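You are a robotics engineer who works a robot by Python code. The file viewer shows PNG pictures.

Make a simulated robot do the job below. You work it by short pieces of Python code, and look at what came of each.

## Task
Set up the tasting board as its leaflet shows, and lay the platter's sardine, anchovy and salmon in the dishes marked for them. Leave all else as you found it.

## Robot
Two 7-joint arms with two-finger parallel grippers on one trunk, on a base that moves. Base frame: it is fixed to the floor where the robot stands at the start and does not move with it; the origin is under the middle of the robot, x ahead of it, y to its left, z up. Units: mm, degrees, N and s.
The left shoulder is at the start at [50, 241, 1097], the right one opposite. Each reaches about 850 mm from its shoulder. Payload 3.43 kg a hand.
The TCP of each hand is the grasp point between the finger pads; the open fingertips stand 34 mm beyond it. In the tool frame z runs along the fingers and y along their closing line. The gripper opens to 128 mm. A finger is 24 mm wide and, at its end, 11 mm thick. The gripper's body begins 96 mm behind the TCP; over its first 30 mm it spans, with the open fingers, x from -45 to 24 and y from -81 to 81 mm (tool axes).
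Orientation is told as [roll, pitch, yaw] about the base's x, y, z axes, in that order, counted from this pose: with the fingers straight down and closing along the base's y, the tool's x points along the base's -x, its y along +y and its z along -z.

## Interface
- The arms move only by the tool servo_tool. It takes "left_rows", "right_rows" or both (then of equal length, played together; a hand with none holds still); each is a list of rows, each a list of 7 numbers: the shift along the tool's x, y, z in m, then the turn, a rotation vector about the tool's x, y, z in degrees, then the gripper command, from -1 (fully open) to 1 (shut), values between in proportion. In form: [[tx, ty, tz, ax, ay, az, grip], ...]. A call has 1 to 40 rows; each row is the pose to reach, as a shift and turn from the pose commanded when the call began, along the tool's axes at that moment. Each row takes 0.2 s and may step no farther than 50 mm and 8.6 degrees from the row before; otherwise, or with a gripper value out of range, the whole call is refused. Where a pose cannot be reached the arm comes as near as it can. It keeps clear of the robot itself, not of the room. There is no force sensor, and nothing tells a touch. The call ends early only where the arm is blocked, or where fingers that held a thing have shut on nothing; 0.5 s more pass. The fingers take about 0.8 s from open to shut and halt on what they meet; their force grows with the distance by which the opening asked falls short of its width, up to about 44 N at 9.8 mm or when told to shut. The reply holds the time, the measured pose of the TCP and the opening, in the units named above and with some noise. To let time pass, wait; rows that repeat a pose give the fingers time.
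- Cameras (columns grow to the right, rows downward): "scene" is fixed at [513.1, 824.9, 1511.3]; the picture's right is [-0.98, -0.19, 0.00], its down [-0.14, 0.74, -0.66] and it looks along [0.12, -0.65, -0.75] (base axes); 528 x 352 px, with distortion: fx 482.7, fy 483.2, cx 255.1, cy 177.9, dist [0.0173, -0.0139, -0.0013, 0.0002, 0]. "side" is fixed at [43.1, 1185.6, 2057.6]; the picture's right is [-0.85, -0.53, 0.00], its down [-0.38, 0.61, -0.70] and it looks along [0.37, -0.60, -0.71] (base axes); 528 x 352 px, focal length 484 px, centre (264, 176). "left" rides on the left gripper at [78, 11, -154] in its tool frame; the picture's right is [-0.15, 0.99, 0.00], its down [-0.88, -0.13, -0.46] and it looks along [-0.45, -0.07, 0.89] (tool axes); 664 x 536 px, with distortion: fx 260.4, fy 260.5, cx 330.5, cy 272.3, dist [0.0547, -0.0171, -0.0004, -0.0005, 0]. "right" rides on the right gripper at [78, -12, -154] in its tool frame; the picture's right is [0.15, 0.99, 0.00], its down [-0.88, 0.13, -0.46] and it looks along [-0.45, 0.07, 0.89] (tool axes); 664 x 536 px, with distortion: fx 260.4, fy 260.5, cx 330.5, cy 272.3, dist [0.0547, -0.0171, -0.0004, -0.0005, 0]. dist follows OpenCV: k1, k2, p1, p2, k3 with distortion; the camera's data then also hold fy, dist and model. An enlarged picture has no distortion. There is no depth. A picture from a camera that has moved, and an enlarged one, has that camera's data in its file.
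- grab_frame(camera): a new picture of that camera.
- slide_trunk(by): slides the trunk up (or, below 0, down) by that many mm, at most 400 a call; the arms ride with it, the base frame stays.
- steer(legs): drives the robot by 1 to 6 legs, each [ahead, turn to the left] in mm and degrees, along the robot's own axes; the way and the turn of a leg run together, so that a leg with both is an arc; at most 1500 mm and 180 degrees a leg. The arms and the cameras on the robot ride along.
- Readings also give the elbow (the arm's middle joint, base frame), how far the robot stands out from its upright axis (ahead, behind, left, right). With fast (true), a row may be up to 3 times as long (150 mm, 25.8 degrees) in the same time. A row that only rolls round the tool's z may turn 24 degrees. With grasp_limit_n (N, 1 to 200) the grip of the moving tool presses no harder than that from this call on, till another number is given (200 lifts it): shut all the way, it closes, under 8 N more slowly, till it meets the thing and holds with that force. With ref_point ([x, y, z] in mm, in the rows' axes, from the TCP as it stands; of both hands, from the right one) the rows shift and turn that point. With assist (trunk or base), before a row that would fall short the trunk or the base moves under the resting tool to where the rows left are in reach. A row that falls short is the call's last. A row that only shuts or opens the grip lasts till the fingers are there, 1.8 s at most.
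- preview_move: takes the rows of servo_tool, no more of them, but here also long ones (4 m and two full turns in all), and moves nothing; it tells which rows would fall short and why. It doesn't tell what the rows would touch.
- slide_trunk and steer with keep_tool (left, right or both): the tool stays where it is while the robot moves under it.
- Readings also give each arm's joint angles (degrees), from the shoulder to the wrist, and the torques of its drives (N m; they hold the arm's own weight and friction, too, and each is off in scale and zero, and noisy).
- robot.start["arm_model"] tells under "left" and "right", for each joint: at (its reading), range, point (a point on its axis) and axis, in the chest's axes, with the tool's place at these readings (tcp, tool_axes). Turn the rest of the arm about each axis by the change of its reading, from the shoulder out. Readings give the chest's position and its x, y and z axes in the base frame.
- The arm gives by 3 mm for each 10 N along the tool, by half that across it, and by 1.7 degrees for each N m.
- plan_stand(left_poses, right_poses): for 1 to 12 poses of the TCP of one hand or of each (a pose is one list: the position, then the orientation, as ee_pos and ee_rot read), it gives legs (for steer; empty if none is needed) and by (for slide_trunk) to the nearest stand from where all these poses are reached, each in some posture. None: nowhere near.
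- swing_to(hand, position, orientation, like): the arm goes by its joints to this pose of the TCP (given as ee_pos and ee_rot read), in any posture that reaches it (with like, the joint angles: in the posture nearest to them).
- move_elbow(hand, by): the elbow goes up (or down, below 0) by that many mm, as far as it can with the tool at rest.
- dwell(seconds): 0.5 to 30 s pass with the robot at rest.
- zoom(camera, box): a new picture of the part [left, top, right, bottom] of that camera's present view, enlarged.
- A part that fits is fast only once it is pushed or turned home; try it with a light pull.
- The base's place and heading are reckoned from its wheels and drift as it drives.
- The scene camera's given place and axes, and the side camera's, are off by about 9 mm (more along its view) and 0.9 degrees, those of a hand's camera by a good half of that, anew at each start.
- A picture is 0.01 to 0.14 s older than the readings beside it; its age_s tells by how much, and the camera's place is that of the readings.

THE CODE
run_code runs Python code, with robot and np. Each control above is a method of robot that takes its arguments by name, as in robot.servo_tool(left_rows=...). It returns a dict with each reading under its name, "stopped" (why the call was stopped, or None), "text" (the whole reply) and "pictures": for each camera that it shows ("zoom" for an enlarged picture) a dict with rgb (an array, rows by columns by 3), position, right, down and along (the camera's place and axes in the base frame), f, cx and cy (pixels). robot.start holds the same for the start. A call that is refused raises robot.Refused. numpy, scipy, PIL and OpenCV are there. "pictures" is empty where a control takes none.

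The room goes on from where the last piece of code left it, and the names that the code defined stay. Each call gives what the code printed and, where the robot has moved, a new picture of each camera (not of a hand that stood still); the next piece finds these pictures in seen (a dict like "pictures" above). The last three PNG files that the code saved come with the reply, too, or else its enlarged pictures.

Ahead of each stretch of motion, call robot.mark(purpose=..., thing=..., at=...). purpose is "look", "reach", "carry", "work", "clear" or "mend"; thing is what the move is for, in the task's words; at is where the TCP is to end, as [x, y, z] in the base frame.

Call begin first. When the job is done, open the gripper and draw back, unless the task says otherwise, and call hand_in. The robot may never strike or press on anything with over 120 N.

Request:
begin()

```text
The code runs in /workdir/runs/start0.
time_s: 0.0
left_ee_pos: [327.4, 383.5, 1048.9]
left_ee_rot: [0.0, 0.0, 0.0]
left_finger_gap: 128.1
left_joint angles: [3.9, 117.4, 16.0, 114.6, 123.3, -95.2, 29.2]
left_joint torques: [6.08, 10.37, 5.26, -1.74, -0.06, 0.04, 0.02]
left_elbow: [59.7, 513.1, 1246.2]
right_ee_pos: [369.2, 58.1, 1053.9]
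right_ee_rot: [0.1, 0.0, -0.1]
right_finger_gap: 127.6
right_joint angles: [112.3, 2.1, -79.6, 84.9, -68.3, 102.3, -92.7]
right_joint torques: [13.88, 3.25, 4.23, -1.77, -0.08, -0.16, -0.02]
right_elbow: [335.9, -234.8, 1218.5]
trunk travel left (down, up): [-268.0, 133.0]
robot x, y, heading: [2.3, 0.8, -0.4]
stands out: [414.0, 280.0, 587.0, 296.0]
chest position: [-0.6, 0.4, 1096.4]
chest axes: [[1.0, 0.0, 0.0], [0.0, 1.0, 0.0], [0.0, 0.0, 1.0]]
at 0 s; pictures: scene, right, left, side
```

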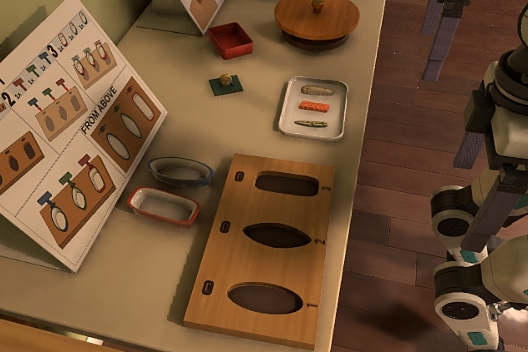

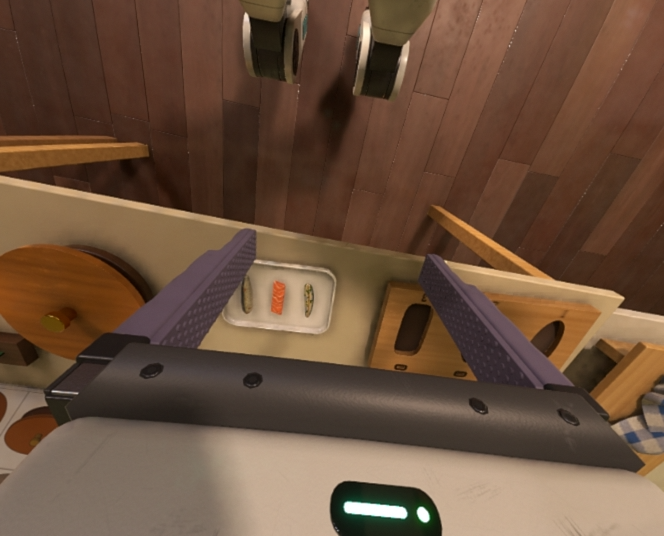

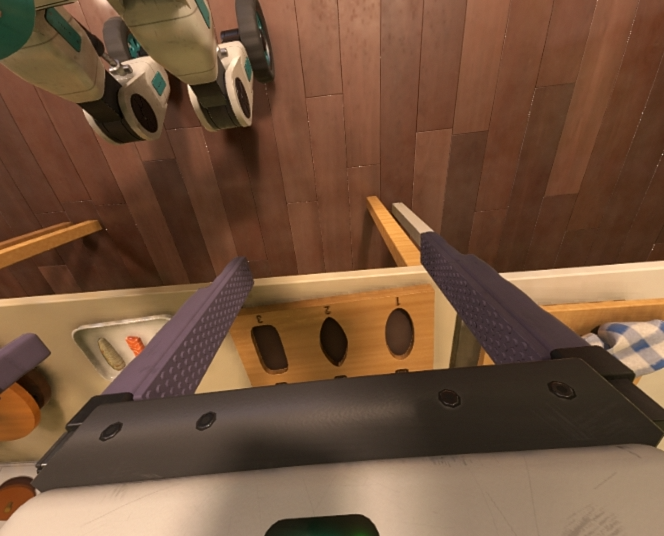

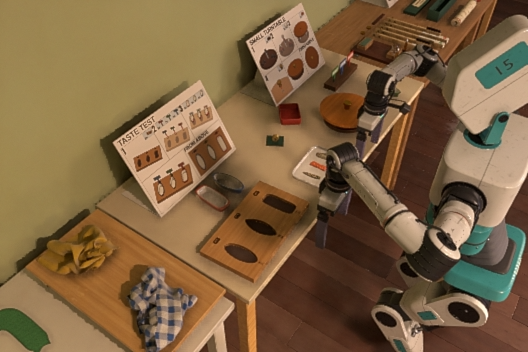

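```python
from PIL import Image
import cv2
def save(p,name): Image.fromarray(np.asarray(p['rgb']).astype(np.uint8)).save(name)
def zm(cam,box,name):
    r=robot.zoom(camera=cam,box=box); p=r['pictures']['zoom']; save(p,name); return p
z1=zm('side',[100,70,250,225],'z1.png')
z2=zm('scene',[0,0,180,150],'z2.png')
z3=zm('scene',[0,110,180,280],'z3.png')
print({k:(v if k!='rgb' else v.shape) for k,v in z1.items()})
print(robot.start.keys())
print(robot.start['arm_model'])
```

```text
{'position': array([  43.1, 1185.6, 2057.6]), 'right': array([-0.851 , -0.5251,  0.    ]), 'down': array([-0.3752,  0.608 , -0.6997]), 'along': array([ 0.3675, -0.5955, -0.7144]), 'f': 1098.1, 'cx': 466.1, 'cy': 240.7, 'age_s': 0.032, 'rgb': (352, 528, 3)}
dict_keys(['stopped', 'text', 'time_s', 'left_ee_pos', 'left_ee_rot', 'left_finger_gap', 'left_joint angles', 'left_joint torques', 'left_elbow', 'right_ee_pos', 'right_ee_rot', 'right_finger_gap', 'right_joint angles', 'right_joint torques', 'right_elbow', 'trunk travel left (down, up)', 'robot x, y, heading', 'stands out', 'chest position', 'chest axes', 'pictures', 'arm_model'])
{'left': {'at': [3.91, 117.42, 16.05, 114.6, 123.3, -95.19, 29.21], 'range': [[-66.0, 170.0], [-23.0, 147.0], [-147.0, 147.0], [2.0, 144.0], [-164.0, 164.0], [-115.0, 115.0], [-172.0, 172.0]], 'point': [[50.0, 176.7, 0.0], [50.0, 241.1, 0.0], [47.1, 323.7, 42.7], [59.1, 513.8, 148.6], [149.9, 482.3, 168.3], [327.3, 383.3, 186.8], [327.3, 383.3, 131.8]], 'axis': [[0.0, -1.0, 0.0], [0.9977, 0.0, 0.0681], [0.0314, -0.8877, -0.4594], [0.3339, 0.4425, -0.8323], [-0.8696, 0.4853, -0.0908], [-0.4873, -0.8732, -0.0001], [-0.0003, 0.0001, 1.0]], 'slides': [False, False, False, False, False, False, False], 'tcp': [327.4, 383.3, -49.2], 'tool_axes': [[-1.0, -0.0008, -0.0003],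 [-0.0008, 1.0, -0.0001], [0.0003, -0.0001, -1.0]]}, 'right': {'at': [112.34, 2.05, -79.61, 84.95, -68.26, 102.28, -92.68], 'range': [[-66.0, 170.0], [-23.0, 147.0], [-147.0, 147.0], [2.0, 144.0], [-164.0, 164.0], [-115.0, 115.0], [-172.0, 172.0]], 'point': [[50.0, -176.8, 0.0], [50.0, -241.2, 0.0], [136.0, -244.5, 35.3], [335.8, -232.6, 121.4], [358.7, -141.3, 149.1], [368.0, 57.8, 192.5], [368.0, 57.8, 137.5]], 'axis': [[0.0, -1.0, 0.0], [0.3801, 0.0, -0.9249], [0.9244, -0.0358, 0.3799], [-0.3798, -0.1802, 0.9073], [0.0455, 0.976, 0.2129], [-0.9989, 0.0467, -0.0007], [0.0007, 0.0002, -1.0]], 'slides': [False, False, False, False, False, False, False], 'tcp': [368.1, 57.8, -43.5], 'tool_axes': [[-1.0, 0.0, -0.0007], [0.0, 1.0, 0.0002], [0.0007, 0.0002, -1.0]]}}
at 0 s; pictures: z1.png, z2.png, z3.png
```

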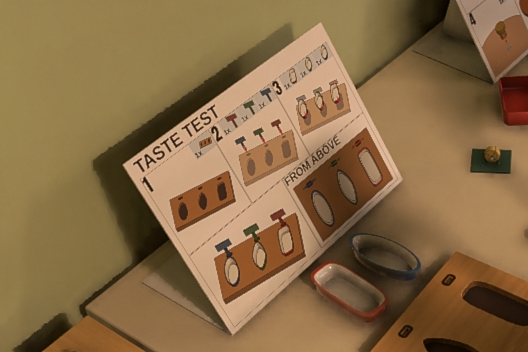

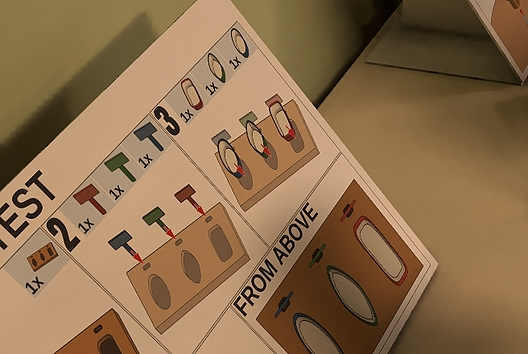

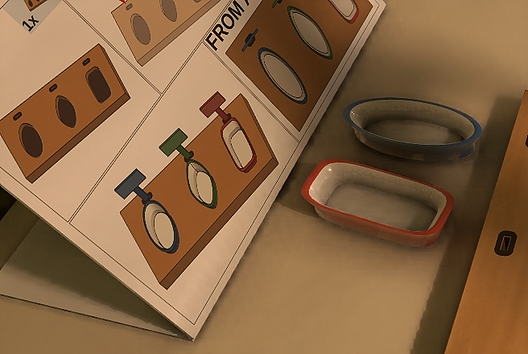

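```python
z1=zm('side',[240,0,400,130],'z1.png')
z2=zm('scene',[170,0,370,150],'z2.png')
z3=zm('side',[330,0,500,110],'z3.png')
```

```text
at 0 s; pictures: z1.png, z2.png, z3.png
```

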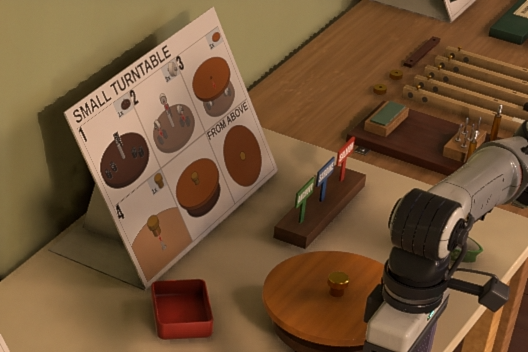

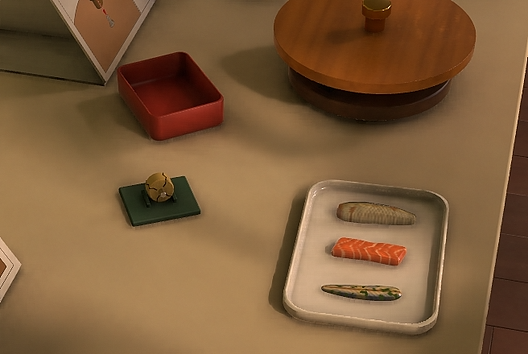

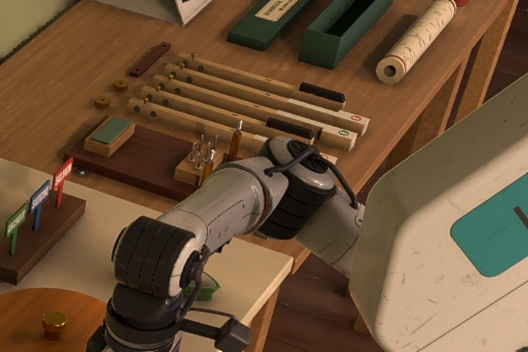

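```python
z1=zm('side',[318,45,372,95],'z1.png')
z2=zm('scene',[275,70,355,145],'z2.png')
z3=zm('scene',[170,140,350,352],'z3.png')
```

```text
at 0 s; pictures: z1.png, z2.png, z3.png
```

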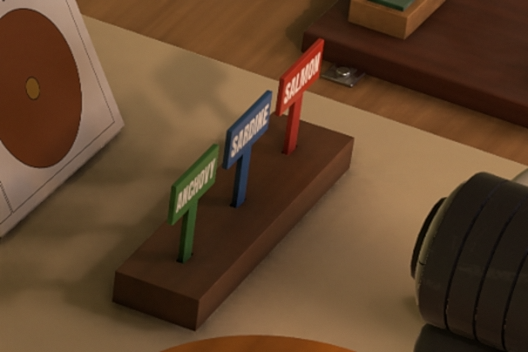

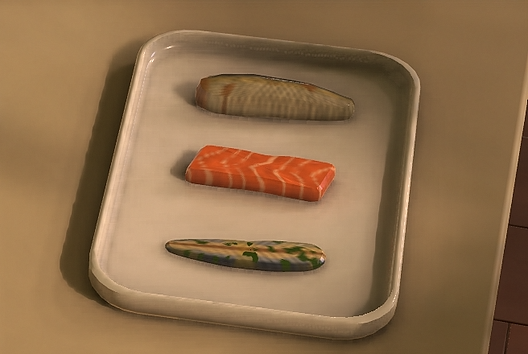

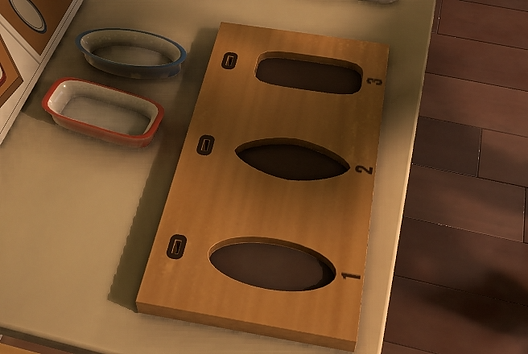

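```python
z1=zm('scene',[0,10,125,140],'z1.png')
z2=zm('scene',[75,65,175,180],'z2.png')
z3=zm('scene',[120,150,220,232],'z3.png')
```

```text
at 0 s; pictures: z1.png, z2.png, z3.png
```

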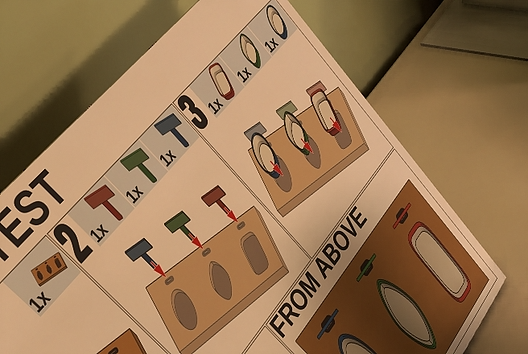

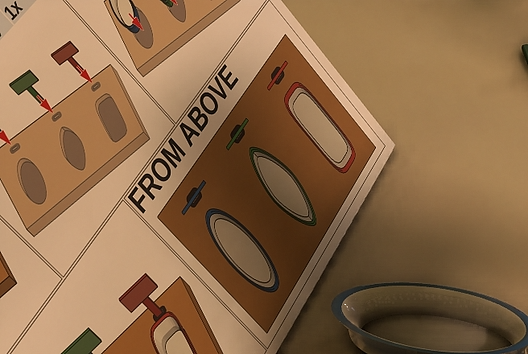

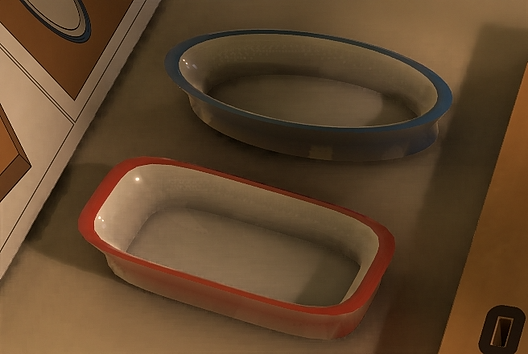

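```python
P0=robot.start['pictures']
for k,p in P0.items():
    print(k,{a:(v if a!='rgb' else v.shape) for a,v in p.items()})
zr1=zm('right',[200,220,400,381],'z1.png')
zl1=zm('left',[220,230,460,424],'z2.png')
zr2=zm('right',[0,200,250,460],'z3.png')
print({a:(v if a!='rgb' else v.shape) for a,v in zr1.items()})
```

```text
scene {'position': array([ 513.1,  824.9, 1511.3]), 'right': array([-0.9824, -0.1866,  0.    ]), 'down': array([-0.1401,  0.7374, -0.6607]), 'along': array([ 0.1233, -0.6491, -0.7506]), 'f': 482.7, 'cx': 255.1, 'cy': 177.9, 'fy': 483.2, 'dist': array([ 0.0173, -0.0139, -0.0013,  0.0002,  0.    ]), 'model': 'radial', 'age_s': 0.04, 'rgb': (352, 528, 3)}
right {'position': array([ 288.9,   45.7, 1206.9]), 'right': array([-0.146 ,  0.9893, -0.001 ]), 'down': array([0.8808, 0.1306, 0.4551]), 'along': array([ 0.4504,  0.0656, -0.8904]), 'f': 260.4, 'cx': 330.5, 'cy': 272.3, 'fy': 260.5, 'dist': array([ 0.0547, -0.0171, -0.0004, -0.0005,  0.    ]), 'model': 'radial', 'age_s': 0.046, 'rgb': (536, 664, 3)}
left {'position': array([ 249.3,  395.1, 1202.6]), 'right': array([1.457e-01, 9.893e-01, 6.000e-04]), 'down': array([ 0.8802, -0.1299,  0.4564]), 'along': array([ 0.4517, -0.0661, -0.8898]), 'f': 260.4, 'cx': 330.5, 'cy': 272.3, 'fy': 260.5, 'dist': array([ 0.0547, -0.0171, -0.0004, -0.0005,  0.    ]), 'model': 'radial', 'age_s': 0.05, 'rgb': (536, 664, 3)}
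side {'position': array([  43.1, 1185.6, 2057.6]), 'right': array([-0.851 , -0.5251,  0.    ]), 'down': array([-0.3752,  0.608 , -0.6997]), 'along': array([ 0.3675, -0.5955, -0.7144]), 'f': 483.6, 'cx': 264.0, 'cy': 176.0, 'age_s': 0.032, 'rgb': (352, 528, 3)}
{'position': array([ 288.9,   45.7, 1206.9]), 'right': array([-0.146 ,  0.9893, -0.001 ]), 'down': array([0.8808, 0.1306, 0.4551]), 'along': array([ 0.4504,  0.0656, -0.8904]), 'f': 873.5, 'cx': 431.7, 'cy': 174.9, 'age_s': 0.046, 'rgb': (536, 664, 3)}
at 0 s; pictures: z1.png, z2.png, z3.png
```

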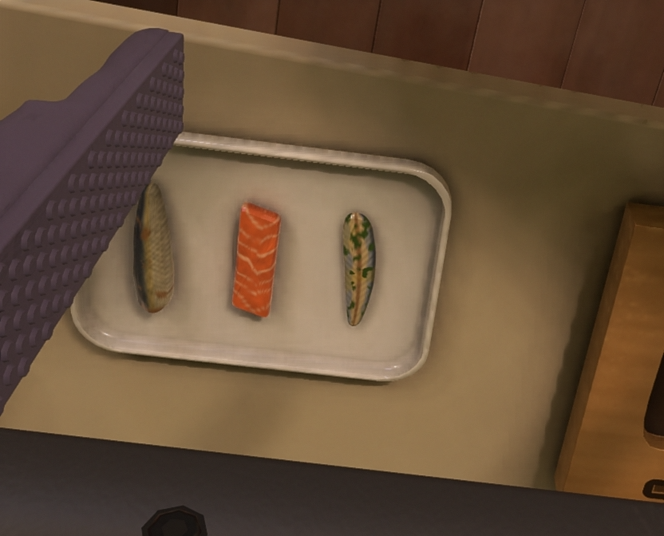

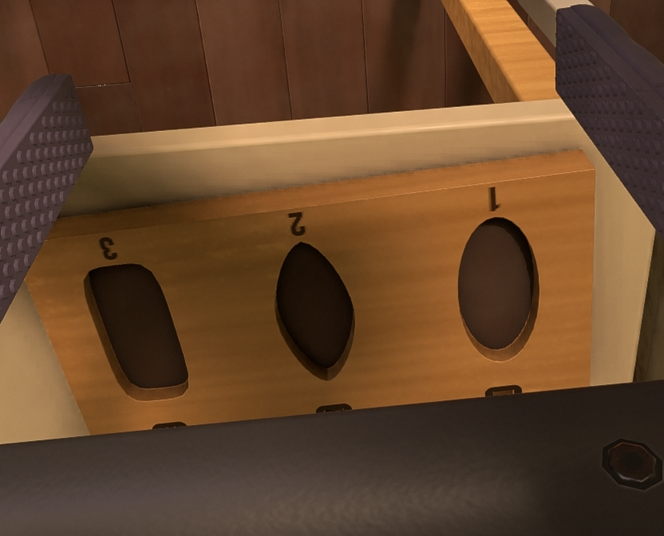

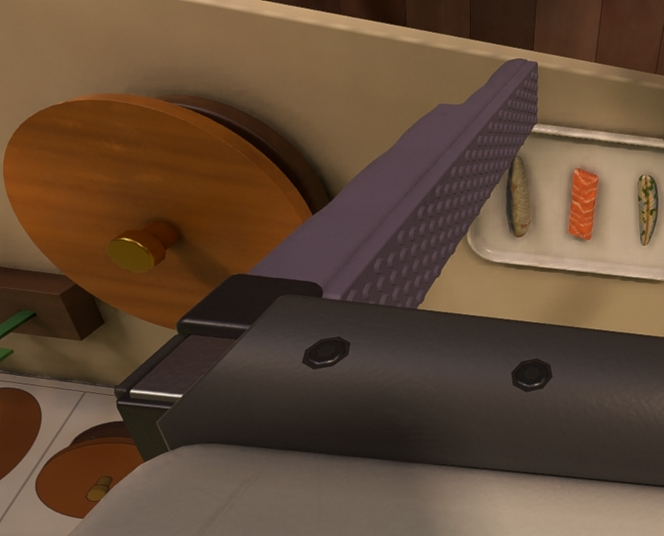

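```python
from scipy.spatial.transform import Rotation as Rot
from scipy.optimize import least_squares
def camR(p): 
    M=np.array([p['right'],p['down'],p['along']],float).T
    u,s,vt=np.linalg.svd(M); return u@vt
def Kd(p):
    K=np.array([[p['f'],0,p['cx']],[0,p.get('fy',p['f']),p['cy']],[0,0,1.]]); d=np.array(p.get('dist',np.zeros(5)),float); return K,d
def ray(p,uv):
    K,d=Kd(p); n=cv2.undistortPoints(np.array([[uv]],float),K,d)[0,0]
    v=camR(p)@np.array([n[0],n[1],1]); return np.array(p['position'],float),v/np.linalg.norm(v)
def proj(p,X):
    K,d=Kd(p); X=np.atleast_2d(np.array(X,float)); Xc=(X-np.array(p['position']))@camR(p)
    x=Xc[:,0]/Xc[:,2]; y=Xc[:,1]/Xc[:,2]; r2=x*x+y*y
    k=1+d[0]*r2+d[1]*r2**2+d[4]*r2**3
    xd=x*k+2*d[2]*x*y+d[3]*(r2+2*x*x); yd=y*k+d[2]*(r2+2*y*y)+2*d[3]*x*y
    return np.c_[K[0,0]*xd+K[0,2],K[1,1]*yd+K[1,2]]
def onz(p,uv,z):
    o,v=ray(p,uv); return o+v*(z-o[2])/v[2]
def tri(*obs):
    A=np.zeros((3,3));b=np.zeros(3);rs=[ray(p,uv) for p,uv in obs]
    for o,v in rs:
        M=np.eye(3)-np.outer(v,v);A+=M;b+=M@o
    X=np.linalg.solve(A,b)
    return X.round(1),[round(float(np.linalg.norm(np.cross(X-o,v))),1) for o,v in rs]
def ortho(p,z,x0,x1,y0,y1,s=2,grid=20):
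    # top view: up = +x, left = +y
    xs=np.arange(x1,x0,-1/s); ys=np.arange(y1,y0,-1/s)
    Y,X=np.meshgrid(ys,xs); uv=proj(p,np.c_[X.ravel(),Y.ravel(),np.full(X.size,z)]).astype(np.float32)
    im=cv2.remap(np.asarray(p['rgb']).astype(np.uint8),uv[:,0].reshape(X.shape),uv[:,1].reshape(X.shape),cv2.INTER_CUBIC)
    if grid:
        ov=im.copy()
        for x in np.arange(np.ceil(x0/grid)*grid,x1,grid):
            r=int(round((x1-x)*s)); cv2.line(ov,(0,r),(im.shape[1],r),(0,255,255),1); cv2.putText(im,str(int(x)),(0,r-2),0,0.35,(255,255,255),1);cv2.putText(ov,str(int(x)),(0,r-2),0,0.35,(255,255,255),1)
        for y in np.arange(np.ceil(y0/grid)*grid,y1,grid):
            c=int(round((y1-y)*s)); cv2.line(ov,(c,0),(c,im.shape[0]),(0,255,255),1); cv2.putText(im,str(int(y)),(c+2,10),0,0.35,(255,255,255),1);cv2.putText(ov,str(int(y)),(c+2,10),0,0.35,(255,255,255),1)
        im=cv2.addWeighted(im,0.75,ov,0.25,0)
    return im
def sv(im,n): Image.fromarray(im).save(n)
zsf=zm('scene',[275,70,355,145],'a.png')
zsb=zm('scene',[170,140,350,352],'a.png')
print('anchovy tip',tri((zsf,(165,246)),(zr1,(353,325))))
print('anchovy head',tri((zsf,(326,258)),(zr1,(355,212))))
print('board corner 1 front',tri((zsb,(357,341)),(zl1,(595,169))))
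print('pt2 front',tri((zsb,(350,166)),(zl1,(302,241))))
print('pt2 back',tri((zsb,(235,152)),(zl1,(328,380))))
print('board corner 3 front',tri((zsb,(389,45)),(zr1,(634,224))))
zd1=zm('side',[185,165,335,290],'z1.png')
zd2=zm('side',[300,40,440,140],'z2.png')
```

```text
anchovy tip (array([579.1,  47.4, 816.1]), [5.1, 5.1])
anchovy head (array([507.6,  41.1, 815.6]), [5.9, 5.9])
board corner 1 front (array([484.7, 532.7, 840.3]), [6.5, 6.5])
pt2 front (array([508.6, 358.1, 844.2]), [5.5, 5.5])
pt2 back (array([625. , 359.6, 842.4]), [7.2, 7.2])
board corner 3 front (array([484.9, 178.1, 832.2]), [5.6, 5.6])
at 0 s; pictures: a.png, z1.png, z2.png
```

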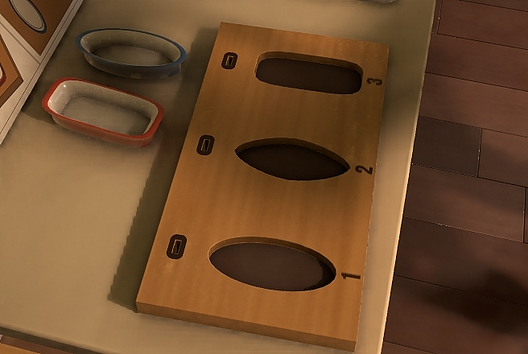

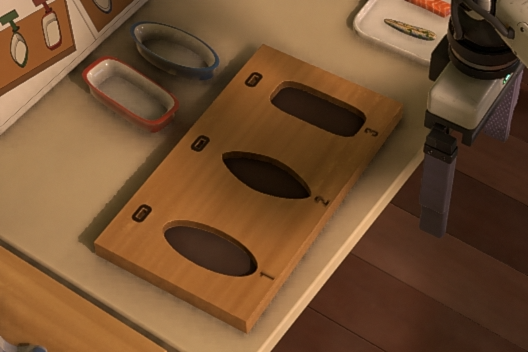

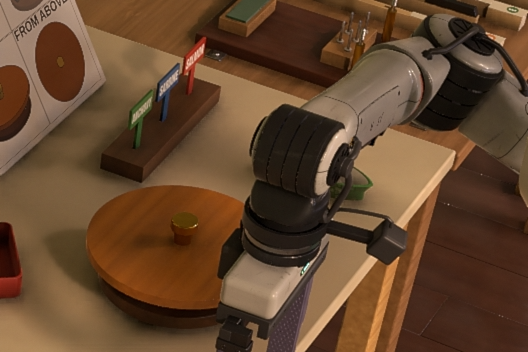

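```python
zside=zm('side',[180,30,440,310],'a.png')
sv(ortho(zside,810,350,1100,-650,700,s=0.8,grid=50),'z1.png')
sv(ortho(P0['scene'],838,430,950,-250,620,s=1.2,grid=50),'z2.png')
zt=zm('side',[318,45,372,95],'z3.png')
for n,uv in dict(holder_bl=(112,302),holder_br=(195,330),).items(): print(n,onz(zt,uv,810).round())
for n,uv in dict(tl=(115,272),tr=(197,301),far=(354,138),g=(185,260),b=(238,205),r=(289,151)).items(): print(n,onz(zt,uv,838).round())
print(onz(zd2,(372,183),835))
print(tri((zd2,(184,221)),(zr2,(130,254))))
print(tri((zt,(195,330)),(zr2,(95,297))), tri((zt,(112,302)),(zr2,(103,322))),tri((zt,(115,272)),(zr2,(80,341))),tri((zt,(197,301)),(zr2,(60,293))))
```

```text
holder_bl [ 747. -453.  810.]
holder_br [ 690. -453.  810.]
tl [ 744. -445.  838.]
tr [ 688. -444.  838.]
far [ 680. -660.  838.]
g [ 713. -479.  838.]
b [ 711. -551.  838.]
r [ 709. -624.  838.]
[ 439.23953809 -566.31693036  835.        ]
(array([ 570.6, -292.8,  907. ]), [4.6, 4.6])
(array([ 663.4, -386.8,  864. ]), [2.7, 2.7]) (array([ 743.7, -446.2,  819.1]), [3.3, 3.3]) (array([ 742.3, -443.2,  843.6]), [3.2, 3.2]) (array([ 685.8, -441. ,  843.6]), [2.6, 2.6])
at 0 s; pictures: z1.png, z2.png, z3.png
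```

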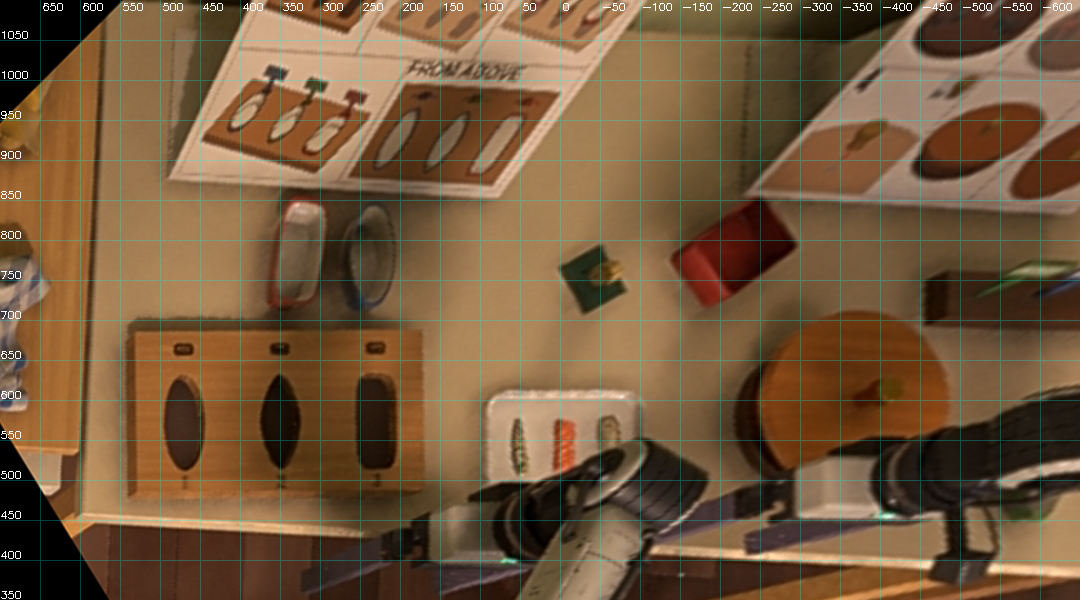

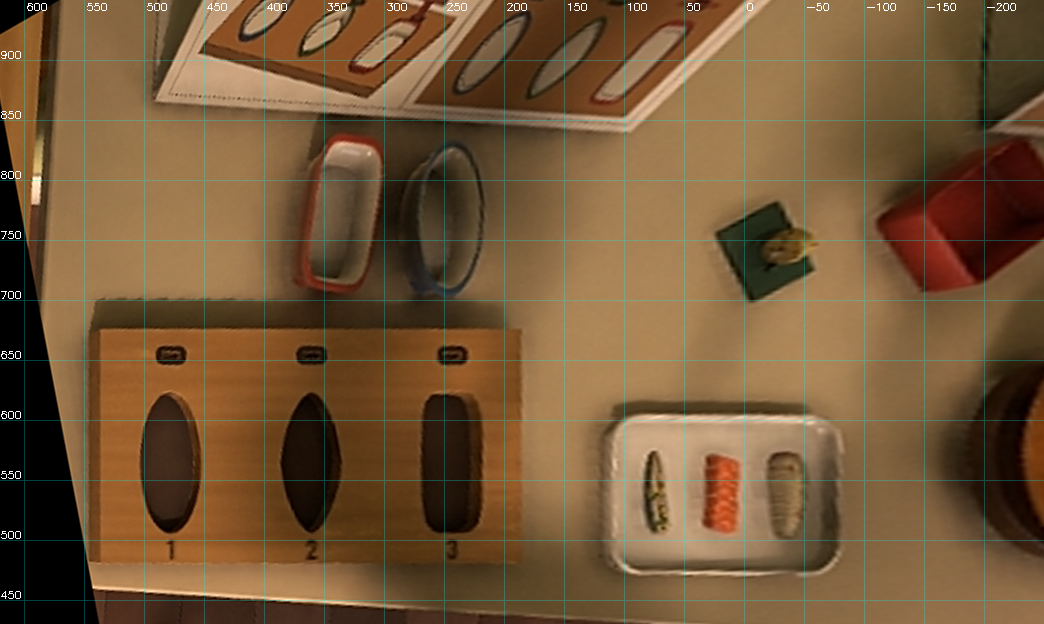

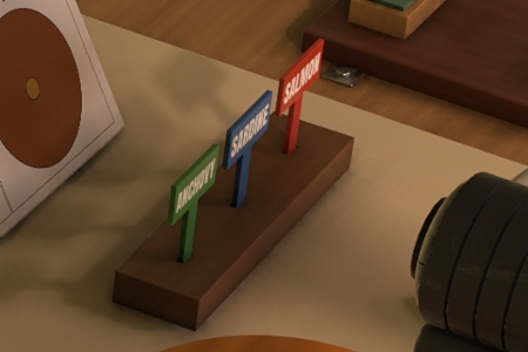

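```python
zrob=zm('side',[340,100,528,352],'z1.png')
zk=zm('right',[200,0,480,226],'z2.png')
zk2=zm('left',[0,0,300,242],'z3.png')
for name,poses in dict(
  all90=[[711,-550,925,0,0,90],[709,-623,925,0,0,90],[655,478,905,0,0,90]],
  allm90=[[711,-550,925,0,0,-90],[709,-623,925,0,0,-90],[655,478,905,0,0,-90]],
  tilt=[[711,-550,925,0,-35,0],[709,-623,925,0,-35,0],[655,478,905,0,-35,0]],
  tags=[[711,-550,925,0,0,90],[709,-623,925,0,0,90]],
  slots=[[655,478,905,0,0,90],[655,243,905,0,0,90]]).items():
    try:
        r=robot.plan_stand(right_poses=poses); print(name,r['text'])
    except Exception as e: print(name,e)
```

```text
all90 legs: None
by: None
allm90 legs: None
by: None
tilt legs: [[150.0, 0.0], [0.0, 60.0]]
by: 0.0
tags legs: [[0.0, -14.0], [309.2, 0.0], [0.0, 14.0]]
by: 0.0
slots legs: [[0.0, 59.0], [437.3, 0.0], [0.0, -44.0]]
by: 0.0
at 0 s; pictures: scene, side, z1.png, z2.png, z3.png
```

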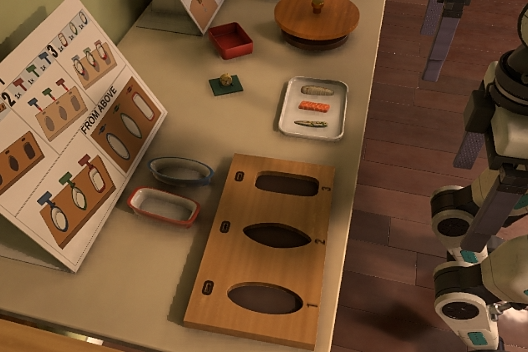

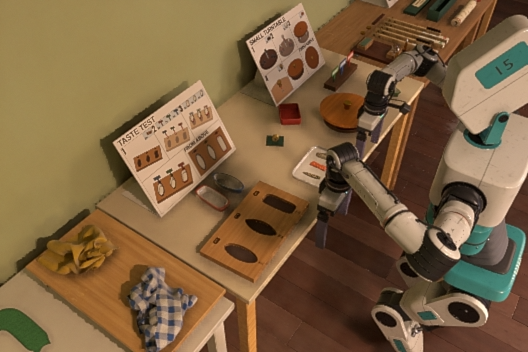

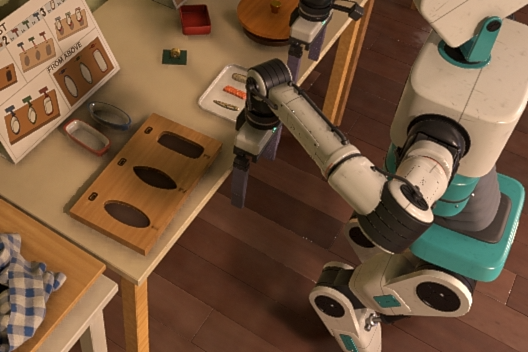

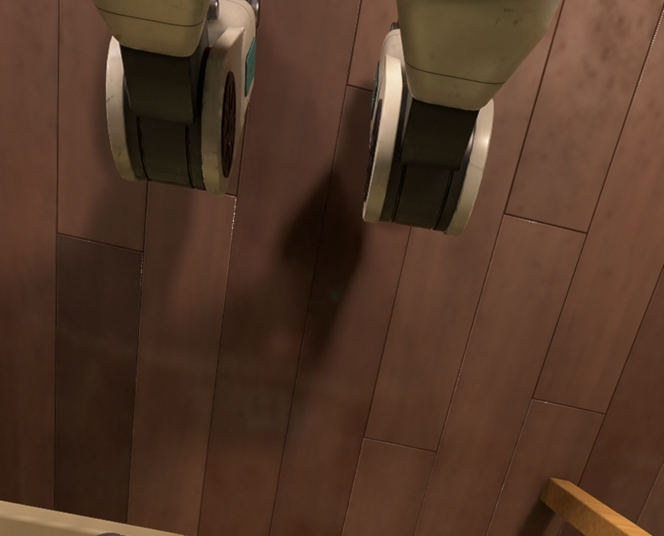

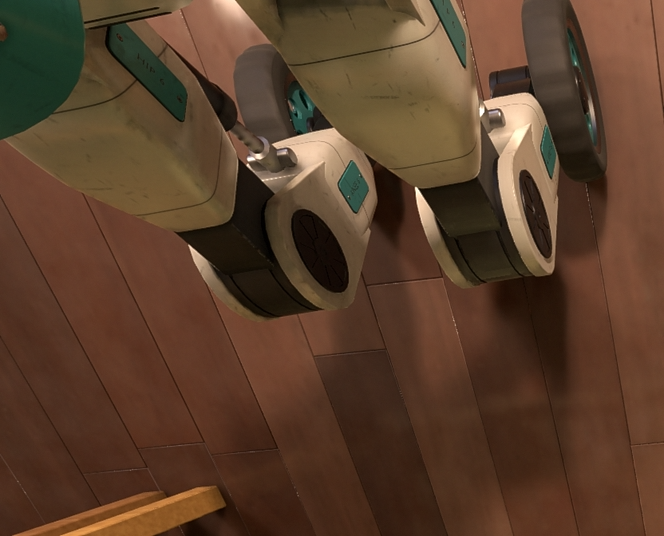

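```python
for z in (650,700,750,800,850):
    print(z,[onz(zrob,uv,z).round()[:2].tolist() for uv in [(492,272),(524,186),(412,243)]],[onz(zk2,uv,z).round()[:2].tolist() for uv in [(83,20),(78,75),(45,118),(0,137)]])
AM=robot.start['arm_model']
def fk(side,q):
    m=AM[side]; R=np.eye(3); t=np.zeros(3); pts=[]
    for i in range(7):
        a=np.array(m['axis'][i]); a/=np.linalg.norm(a); p=np.array(m['point'][i])
        pts.append(R@p+t)
        Ri=Rot.from_rotvec(a*np.radians(q[i]-m['at'][i])).as_matrix()
        t=R@(p-Ri@p)+t; R=R@Ri
    return R@np.array(m['tcp'])+t, R@np.array(m['tool_axes']).T, np.array(pts)
R0=np.diag([-1.,1,-1])
def Rof(rpy): return Rot.from_euler('xyz',rpy,degrees=True).as_matrix()@R0
def rpyof(R): return Rot.from_matrix(R@R0.T).as_euler('xyz',degrees=True)
def Rz(a): return Rot.from_euler('z',a,degrees=True).as_matrix()
def Ry(a): return Rot.from_euler('y',a,degrees=True).as_matrix()
def Rx(a): return Rot.from_euler('x',a,degrees=True).as_matrix()
p,R,pts=fk('right',AM['right']['at']); print(np.linalg.norm(pts[3]-pts[1]),np.linalg.norm(pts[5]-pts[3]),np.linalg.norm(p-pts[5]))
def ik(side,P,R,base,q0=None,w=0.02):
    # base=(x,y,heading,chest z)
    B=Rz(base[2]); c=np.array([base[0],base[1],base[3]]); Pl=B.T@(np.array(P,float)-c); Rl=B.T@R
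    rg=np.array(AM[side]['range']); 
    if q0 is None: q0=AM[side]['at']
    q0=np.clip(q0,rg[:,0]+2.1,rg[:,1]-2.1)
    def f(q):
        p,r,_=fk(side,q); return np.r_[p-Pl,200*Rot.from_matrix(r@Rl.T).as_rotvec(),w*(q-q0)]
    s=least_squares(f,q0,bounds=(rg[:,0]+2,rg[:,1]-2),max_nfev=60)
    return s.x, np.linalg.norm(s.fun[:6]), (B@fk(side,s.x)[2].T).T+c
np.set_printoptions(suppress=True,precision=1,linewidth=200)
pts_={'g':(712,-478,925),'b':(711,-550,925),'r':(709,-623,925),'s1':(655,478,905),'s2':(655,360,905),'s3':(655,243,905)}
for base in [(170,0,50,1096),(180,-30,45,1130)]:
  for nm,R in dict(b30=Rof([0,-30,0]),a=Rof([0,0,90]),am=Rof([0,0,-90])).items():
    print(base,nm)
    for k,P in pts_.items():
        q,e,pp=ik('right',P,R,base); print('  ',k,q,round(e,1),pp[3])
```

```text
650 [[-186.0, 66.0], [-198.0, -240.0], [-1.0, 86.0]] [[14.0, -25.0], [41.0, -48.0], [59.0, -88.0], [65.0, -128.0]]
700 [[-177.0, 106.0], [-189.0, -189.0], [0.0, 125.0]] [[35.0, 13.0], [59.0, -8.0], [77.0, -44.0], [82.0, -81.0]]
750 [[-169.0, 145.0], [-181.0, -139.0], [2.0, 164.0]] [[57.0, 51.0], [78.0, 32.0], [94.0, -0.0], [98.0, -33.0]]
800 [[-161.0, 185.0], [-172.0, -88.0], [3.0, 203.0]] [[78.0, 89.0], [97.0, 72.0], [111.0, 43.0], [115.0, 14.0]]
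850 [[-153.0, 225.0], [-164.0, -37.0], [5.0, 242.0]] [[99.0, 127.0], [116.0, 113.0], [128.0, 87.0], [132.0, 61.0]]
310.6341256204798 300.70618550339134 236.00002118643974
(170, 0, 50, 1096) b30
   g [ 109.   145.   -75.7  101.1 -108.6   96.7 -170. ] 61.3 [ 386.7 -418.3 1021.6]
   b [  22.6  140.1 -122.8   83.8 -140.4  -44.7  -91.7] 0.0 [ 486.6 -327.4 1301.4]
   r [  40.3  145.  -114.6   94.2  -73.7    4.7 -170. ] 95.4 [ 429.2 -366.2 1276.2]
   s1 [  92.8  -21.  -105.    10.2 -103.5   84.9  -97.9] 1.6 [ 469.5  182.6 1104.7]
   s2 [ 102.4   14.2 -106.1   77.8 -103.2   91.4  -67.3] 0.0 [ 623.2   75.8 1156. ]
   s3 [ 102.6   34.6 -102.7  108.2 -107.1   97.8  -58. ] 0.0 [ 677.1  -19.9 1150. ]
(170, 0, 50, 1096) a
   g [  -5.8  135.7 -103.7   80.9 -162.   -58.  -149.9] 0.0 [ 573.8 -252.3 1303.8]
   b [   4.2  125.7 -115.6   61.5 -162.   -66.9 -152.5] 0.0 [ 574.6 -301.3 1261. ]
   r [  33.9  112.9 -145.    27.  -162.   -83.  -151.8] 0.6 [ 561.1 -360.6 1178. ]
   s1 [  96.     4.4  -95.4   45.7  -90.    82.  -170. ] 59.6 [ 588.5  117.5 1126.9]
   s2 [  94.4   21.6  -89.1   67.9  -90.    92.3 -170. ] 19.8 [ 649.5   47.6 1118.9]
   s3 [  96.5   42.   -91.1   92.5  -85.    93.1 -169.5] 0.0 [ 690.1  -55.1 1123.3]
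(170, 0, 50, 1096) am
   g [  99.8  135.4  -76.    80.9 -100.7  109.3  -97.3] 0.0 [ 432.3 -422.5 1065.7]
   b [  92.3  132.3  -75.2   61.4  -99.4  103.7 -112.2] 0.0 [ 447.8 -421.3 1093.4]
   r [  78.4  120.8  -78.1   25.8  -89.1   96.1 -134.3] 0.0 [ 509.7 -400.2 1128.7]
   s1 [ 94.3 -12.  -92.1   7.5 -86.9  87.8 -20.4] 27.5 [ 514.3  165.7 1117.6]
   s2 [ 99.2  18.5 -98.8  59.8 -79.5  89.3   0.6] 0.0 [ 638.6   59.7 1140.9]
   s3 [101.6  41.7 -98.3  92.5 -81.4  89.1  10.1] 0.0 [ 687.9  -55.9 1142.6]
(180, -30, 45, 1130) b30
   g [ 105.   145.   -85.6  108.1 -103.8   84.6 -170. ] 40.9 [ 357.3 -468.4 1068.7]
   b [  40.   145.  -103.2  107.1  -73.3   11.2 -170. ] 53.2 [ 410.2 -415.  1313.1]
   r [  49.2  145.  -106.7   98.5  -79.8   16.  -170. ] 70.1 [ 390.1 -434.7 1284.4]
   s1 [  87.5  -21.   -90.2   20.3 -121.9   78.9  -92.1] 35.3 [ 493.5  126.  1117.7]
   s2 [  98.    -0.9 -108.7   60.6 -102.6   86.   -72.4] 0.0 [ 586.5   69.1 1167. ]
   s3 [  99.6   21.1 -105.6   96.6 -108.4   92.2  -59.1] 0.0 [ 659.1  -24.  1174. ]
(180, -30, 45, 1130) a
   g [ -13.6  139.2  -89.7   92.  -162.   -48.6 -146.9] 0.0 [ 576.9 -282.3 1345.2]
   b [  -8.3  129.9  -98.7   76.3 -162.   -56.1 -151. ] 0.0 [ 579.6 -325.7 1312.3]
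   r [   2.6  118.7 -111.8   54.3 -162.   -66.7 -153. ] 0.0 [ 575.  -373.3 1261.9]
   s1 [  93.4   -6.6  -99.8   37.9  -90.    73.4 -170. ] 79.5 [ 562.9   89.7 1144.6]
   s2 [  93.3    9.   -94.6   58.3  -90.    84.7 -170. ] 33.2 [ 624.7   32.9 1146.4]
   s3 [  91.    28.5  -89.5   82.6  -90.    90.9 -170. ] 4.8 [ 677.5  -58.2 1135.2]
(180, -30, 45, 1130) am
   g [100.5 133.  -84.9  91.9 -96.9 103.  -87.3] 0.0 [ 418.6 -472.2 1095.8]
   b [  97.4  131.5  -83.2   76.2  -97.8  100.7 -101.3] 0.0 [ 425.4 -472.5 1107.9]
   r [ -58.1   57.8  107.7   54.3 -133.1  113.  -125. ] 0.1 [ 486.7 -449.7 1056.3]
   s1 [ 90.8 -18.6 -93.6   7.5 -86.9  78.2 -18.8] 55.8 [ 505.8  121.3 1132.8]
   s2 [ 93.8   0.5 -98.2  37.7 -81.2  88.1  -8.2] 0.0 [ 592.7   65.9 1148. ]
   s3 [ 97.4  27.8 -99.2  81.3 -82.7  85.3   7.6] 0.0 [ 674.9  -56.2 1163.1]
at 0 s; pictures: none, as the robot has not moved
```

```python
print([onz(P0['right'],uv,810) for uv in [(0,176),(200,216),(330,241),(420,258),(615,294)]])
def manifold(side,P,R,base,n=14):
    rg=np.array(AM[side]['range']); out=[]; rs=np.random.RandomState(0)
    for i in range(n):
        q0=np.array([95,80,-85,70,-90,95,-60.])+rs.randn(7)*np.array([45,30,40,10,30,30,40])
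        q,e,pp=ik(side,P,R,base,q0,w=0.003)
        if e<1: out.append((min((q-rg[:,0]).min(),(rg[:,1]-q).min()),q,pp[3]))
    out.sort(key=lambda a:-a[0]); return out
T={'g':((712,-478,925),Rof([0,0,-90])),'s2':((655,360,905),Rof([0,0,-90])),
'b':((711,-550,925),Rx(10)@Rof([0,0,-90])),'s1':((655,478,905),Rx(10)@Rof([0,0,-90])),
'r':((709,-623,925),Rx(-15)@Rof([0,0,-90])),'s3':((655,243,905),Rx(-15)@Rof([0,0,-90])),
'gd':((503,-566,860),Rof([0,0,0])),'d2':((565,360,875),Rof([0,0,0])),'d1':((565,478,875),Rof([0,0,0])),
'rd':((772,335,860),Rof([0,0,0])),'sard':((540,-45,850),Rof([0,0,0]))}
import time
t=time.time()
for base in [(200,14,50,1096)]:
    print(base)
    for k,(P,R) in T.items():
        o=manifold('right',P,R,base,8); print(k,len(o),o[0] if o else None)
print(time.time()-t)
zs=zm('scene',[180,260,240,310],'z1.png')
zs=zm('right',[385,352,425,378],'z2.png')
```

```text
[array([ 408.6, -400.8,  810. ]), array([ 423.7, -135.5,  810. ]), array([433.8,  65.9, 810. ]), array([441.7, 217.6, 810. ]), array([459.6, 564.5, 810. ])]
(200, 14, 50, 1096)
g 8 (np.float64(6.182373069563695), array([ 98.5, 140.6, -75.6,  83.5, -99.2, 108.8, -99.5]), array([ 434.1, -411.6, 1067.3]))
s2 7 (np.float64(30.294527528364796), array([ 110.2,   18.3, -116.7,   70.1,  -64.8,   78.8,    4.8]), array([ 661.5,   63.5, 1191. ]))
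b 8 (np.float64(13.939863917035069), array([  81.4,  133.1,  -81.8,   48.1,  -78.5,  100.9, -123.2]), array([ 475.8, -406. , 1128.5]))
s1 7 (np.float64(24.979820940375213), array([ 93.9,   2. , -89. ,  36.9, -87.7,  83.8,  -5. ]), array([ 608.9,  140.5, 1117.3]))
r 8 (np.float64(12.165828453672958), array([  99.6,  134.8,  -72. ,   60.5, -122.3,  100.2, -121.7]), array([ 465. , -408.3, 1067.8]))
s3 7 (np.float64(21.496285015827326), array([ 110.3,   29.8, -113.5,   86.2,  -68.5,   93.5,   10.7]), array([ 692.2,   10.3, 1185.2]))
gd 1 (np.float64(2.0000000000000284), array([168. ,  80. ,  23. ,  86.7,  79.4,  79.9,  57.3]), array([ 646.4, -306.2, 1145. ]))
d2 7 (np.float64(35.733830968994056), array([ 106.6,   15.4, -111.3,   82.2,  -71.4,   76.3,  -68.5]), array([ 654.7,   80.5, 1175.9]))
d1 6 (np.float64(12.091915650882948), array([ 91.2, -10.9, -88.7,  30.1, -90.3,  91.6, -89. ]), array([ 550.1,  177.8, 1102.9]))
rd 7 (np.float64(33.21318989423699), array([  98.7,   23.7, -110.1,   53.1,  -73.5,   81.8, -103.3]), array([ 685. ,   49.6, 1133.3]))
sard 0 None
6.3971734046936035
at 0 s; pictures: z1.png, z2.png
```

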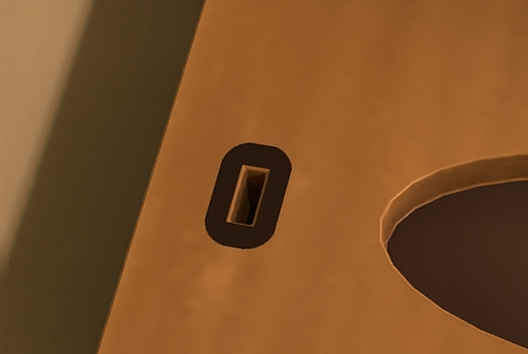

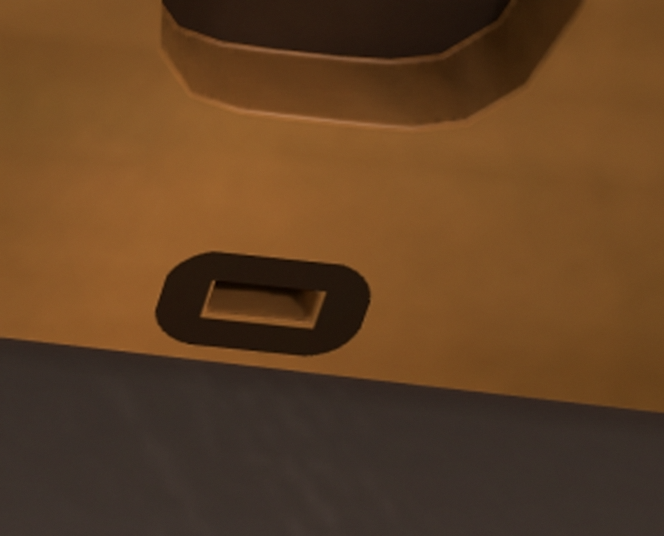

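```python
for i in range(4):
    r=robot.grab_frame(camera='right'); print([k for k in r.keys()] if i==0 else '', r.get('right_ee_pos'),r.get('right_ee_rot'),r['pictures']['right']['position'],r['pictures']['right']['along'].tolist())
def onx(p,uv,x):
    o,v=ray(p,uv); return o+v*(x-o[0])/v[0]
ztt=zm('side',[322,50,362,84],'z1.png')
im=cv2.resize(np.asarray(ztt['rgb']).astype(np.uint8),None,fx=2,fy=2,interpolation=cv2.INTER_CUBIC); sv(im,'z1.png')
for n,uv in dict(g_tl=(176,186),g_tr=(220,145),g_bl=(173,224),g_br=(217,180),b_tl=(232,130),b_tr=(272,92),b_bl=(229,167),r_tl=(285,77),r_tr=(324,40),r_bl=(281,113)).items():
    print(n,onx(zt,uv,{'g':711,'b':709,'r':707}[n[0]]))
```

```text
['stopped', 'text', 'taken', 'pictures'] None None [ 288.9   45.7 1206.9] [0.4504, 0.0656, -0.8904]
 None None [ 288.9   45.7 1206.9] [0.4504, 0.0656, -0.8904]
 None None [ 288.9   45.7 1206.9] [0.4504, 0.0656, -0.8904]
 None None [ 288.9   45.7 1206.9] [0.4504, 0.0656, -0.8904]
g_tl [ 711.  -445.9  911.2]
g_tr [ 711.  -508.1  905.5]
g_bl [ 711.  -448.3  882.9]
g_br [ 711.  -510.6  879.2]
b_tl [ 709.  -519.6  910.6]
b_tr [ 709.  -578.5  905.9]
b_bl [ 709.  -522.6  882.6]
r_tl [ 707.  -592.2  910.1]
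r_tr [ 707.  -652.3  905.3]
r_bl [ 707.  -594.1  883.2]
at 0 s; pictures: z1.png
```

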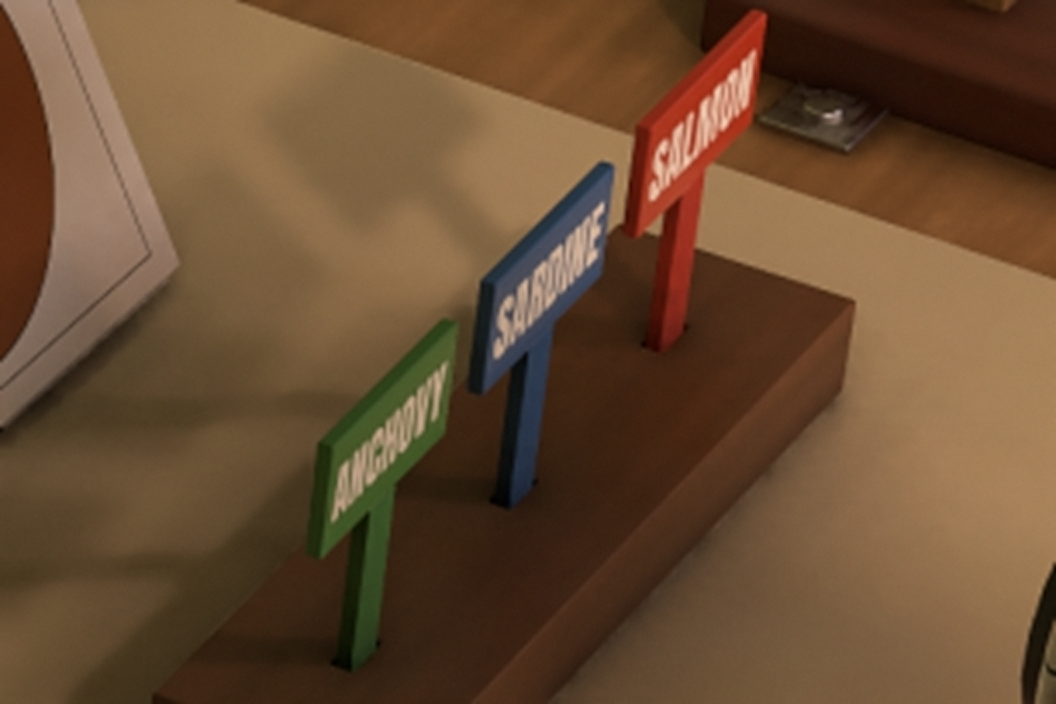

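```python
from scipy.interpolate import CubicSpline, PchipInterpolator
S=dict(robot.start)
def upd(r,quiet=False):
    for k,v in r.items():
        if k not in('pictures',): S[k]=v
    if not quiet:
        print('stopped:',r.get('stopped'),'t',r.get('time_s'),'base',S['robot x, y, heading'],'chest',S['chest position'])
        for s in('right','left'): print(s,S[s+'_ee_pos'],S[s+'_ee_rot'],S[s+'_finger_gap'],S[s+'_joint angles'])
    return r
def pose(s): return np.array(S[s+'_ee_pos'],float),Rof(S[s+'_ee_rot'])
def G(gap): return float(np.clip(1-2*gap/128,-1,1))
robot.mark(purpose='reach',thing='salmon tag',at=[552,138,1054])
r=upd(robot.steer(legs=[[200,10]]))
print(r['text'])
```

```text
stopped: None t 1.9 base [206.8, 20.8, 9.6] chest [204.8, 18.6, 1097.1]
right [557.8, 137.2, 1053.3] [0.0, 0.0, 9.7] 127.6 [112.3, 2.0, -79.6, 84.9, -68.3, 102.3, -92.7]
left [464.4, 450.4, 1048.1] [0.1, 0.0, 9.8] 128.1 [3.9, 117.4, 16.0, 114.6, 123.3, -95.2, 29.2]
time_s: 1.9
left_ee_pos: [464.4, 450.4, 1048.1]
left_ee_rot: [0.1, 0.0, 9.8]
left_finger_gap: 128.1
left_joint angles: [3.9, 117.4, 16.0, 114.6, 123.3, -95.2, 29.2]
left_joint torques: [6.33, 10.2, 5.3, -1.69, -0.06, 0.01, 0.02]
left_elbow: [179.0, 532.8, 1244.7]
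right_ee_pos: [557.8, 137.2, 1053.3]
right_ee_rot: [0.0, 0.0, 9.7]
right_finger_gap: 127.6
right_joint angles: [112.3, 2.0, -79.6, 84.9, -68.3, 102.3, -92.7]
right_joint torques: [13.65, 3.51, 4.61, -1.57, -0.09, -0.19, 0.01]
right_elbow: [573.3, -152.4, 1217.2]
trunk travel left (down, up): [-268.0, 133.0]
robot x, y, heading: [206.8, 20.8, 9.6]
stands out: [414.0, 280.0, 587.0, 296.0]
chest position: [204.8, 18.6, 1097.1]
chest axes: [[0.9856, 0.169, -0.0002], [-0.169, 0.9856, 0.0], [0.0002, 0.0, 1.0]]
at 2 s; pictures: scene, right, left, side
```

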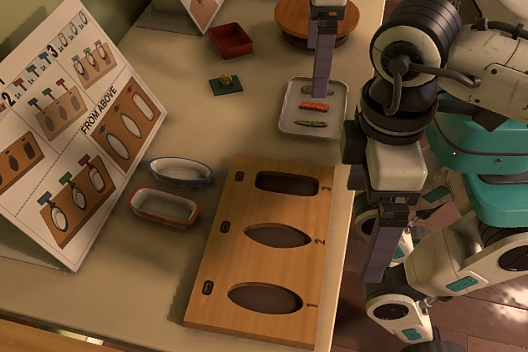

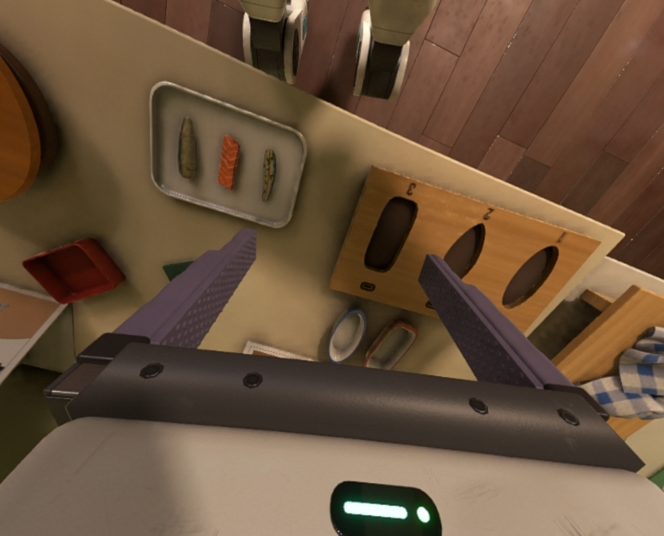

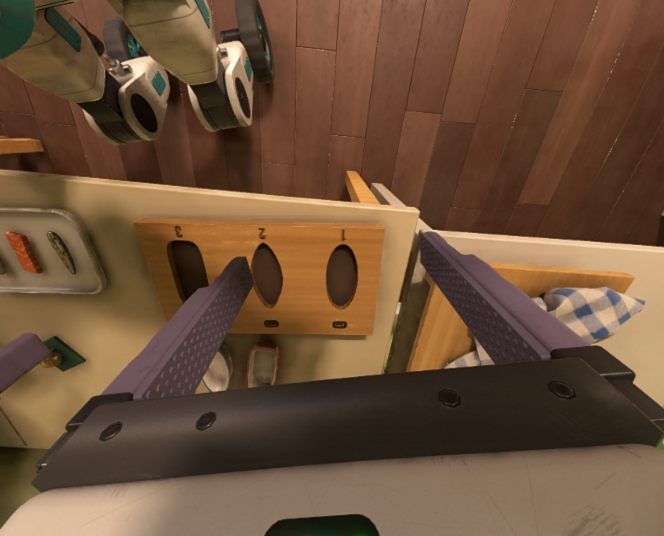

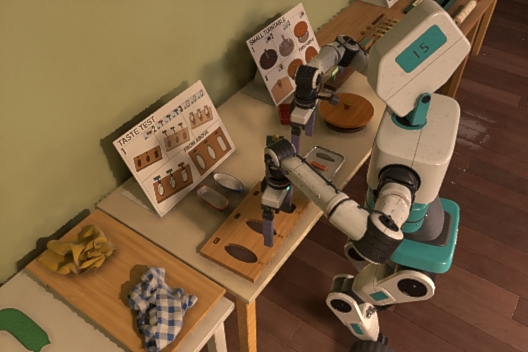

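```python
V={}
def zat(cam,X,half,name=None,ref=None):
    p=ref if ref is not None else robot.grab_frame(camera=cam)['pictures'][cam]
    H,W=p['rgb'].shape[:2]; u,v=proj(p,X)[0]; hh=half*H/W
    u=min(max(u,half),W-half); v=min(max(v,hh),H-hh)
    z=robot.zoom(camera=cam,box=[int(round(u-half)),int(round(v-hh)),int(round(u+half)),int(round(v+hh))])['pictures']['zoom']
    z['cam']=cam
    if name: save(z,name)
    return z
def snap(cam,key,rows=((0,180),(150,330),(250,430))):
    p=robot.grab_frame(camera=cam)['pictures'][cam]; tiles=[]
    for t,b in rows:
        for l,rr in ((0,224),(220,444),(440,664)):
            tiles.append(robot.zoom(camera=cam,box=[l,t,rr,b])['pictures']['zoom'])
    V[key]=dict(cam=cam,full=p,tiles=tiles,pose=pose(cam),gap=S[cam+'_finger_gap'],base=list(S['robot x, y, heading']))
    return V[key]
t=time.time(); snap('right','R1'); snap('left','L1'); print(time.time()-t)
f1=zat('right',(540,-5,815),85,'z1.png')
d1=zat('right',(770,290,830),62,'z2.png')
gdz=zat('side',(500,-566,830),44,'z3.png')
```

```text
18.357927799224854
at 2 s; pictures: z1.png, z2.png, z3.png
```

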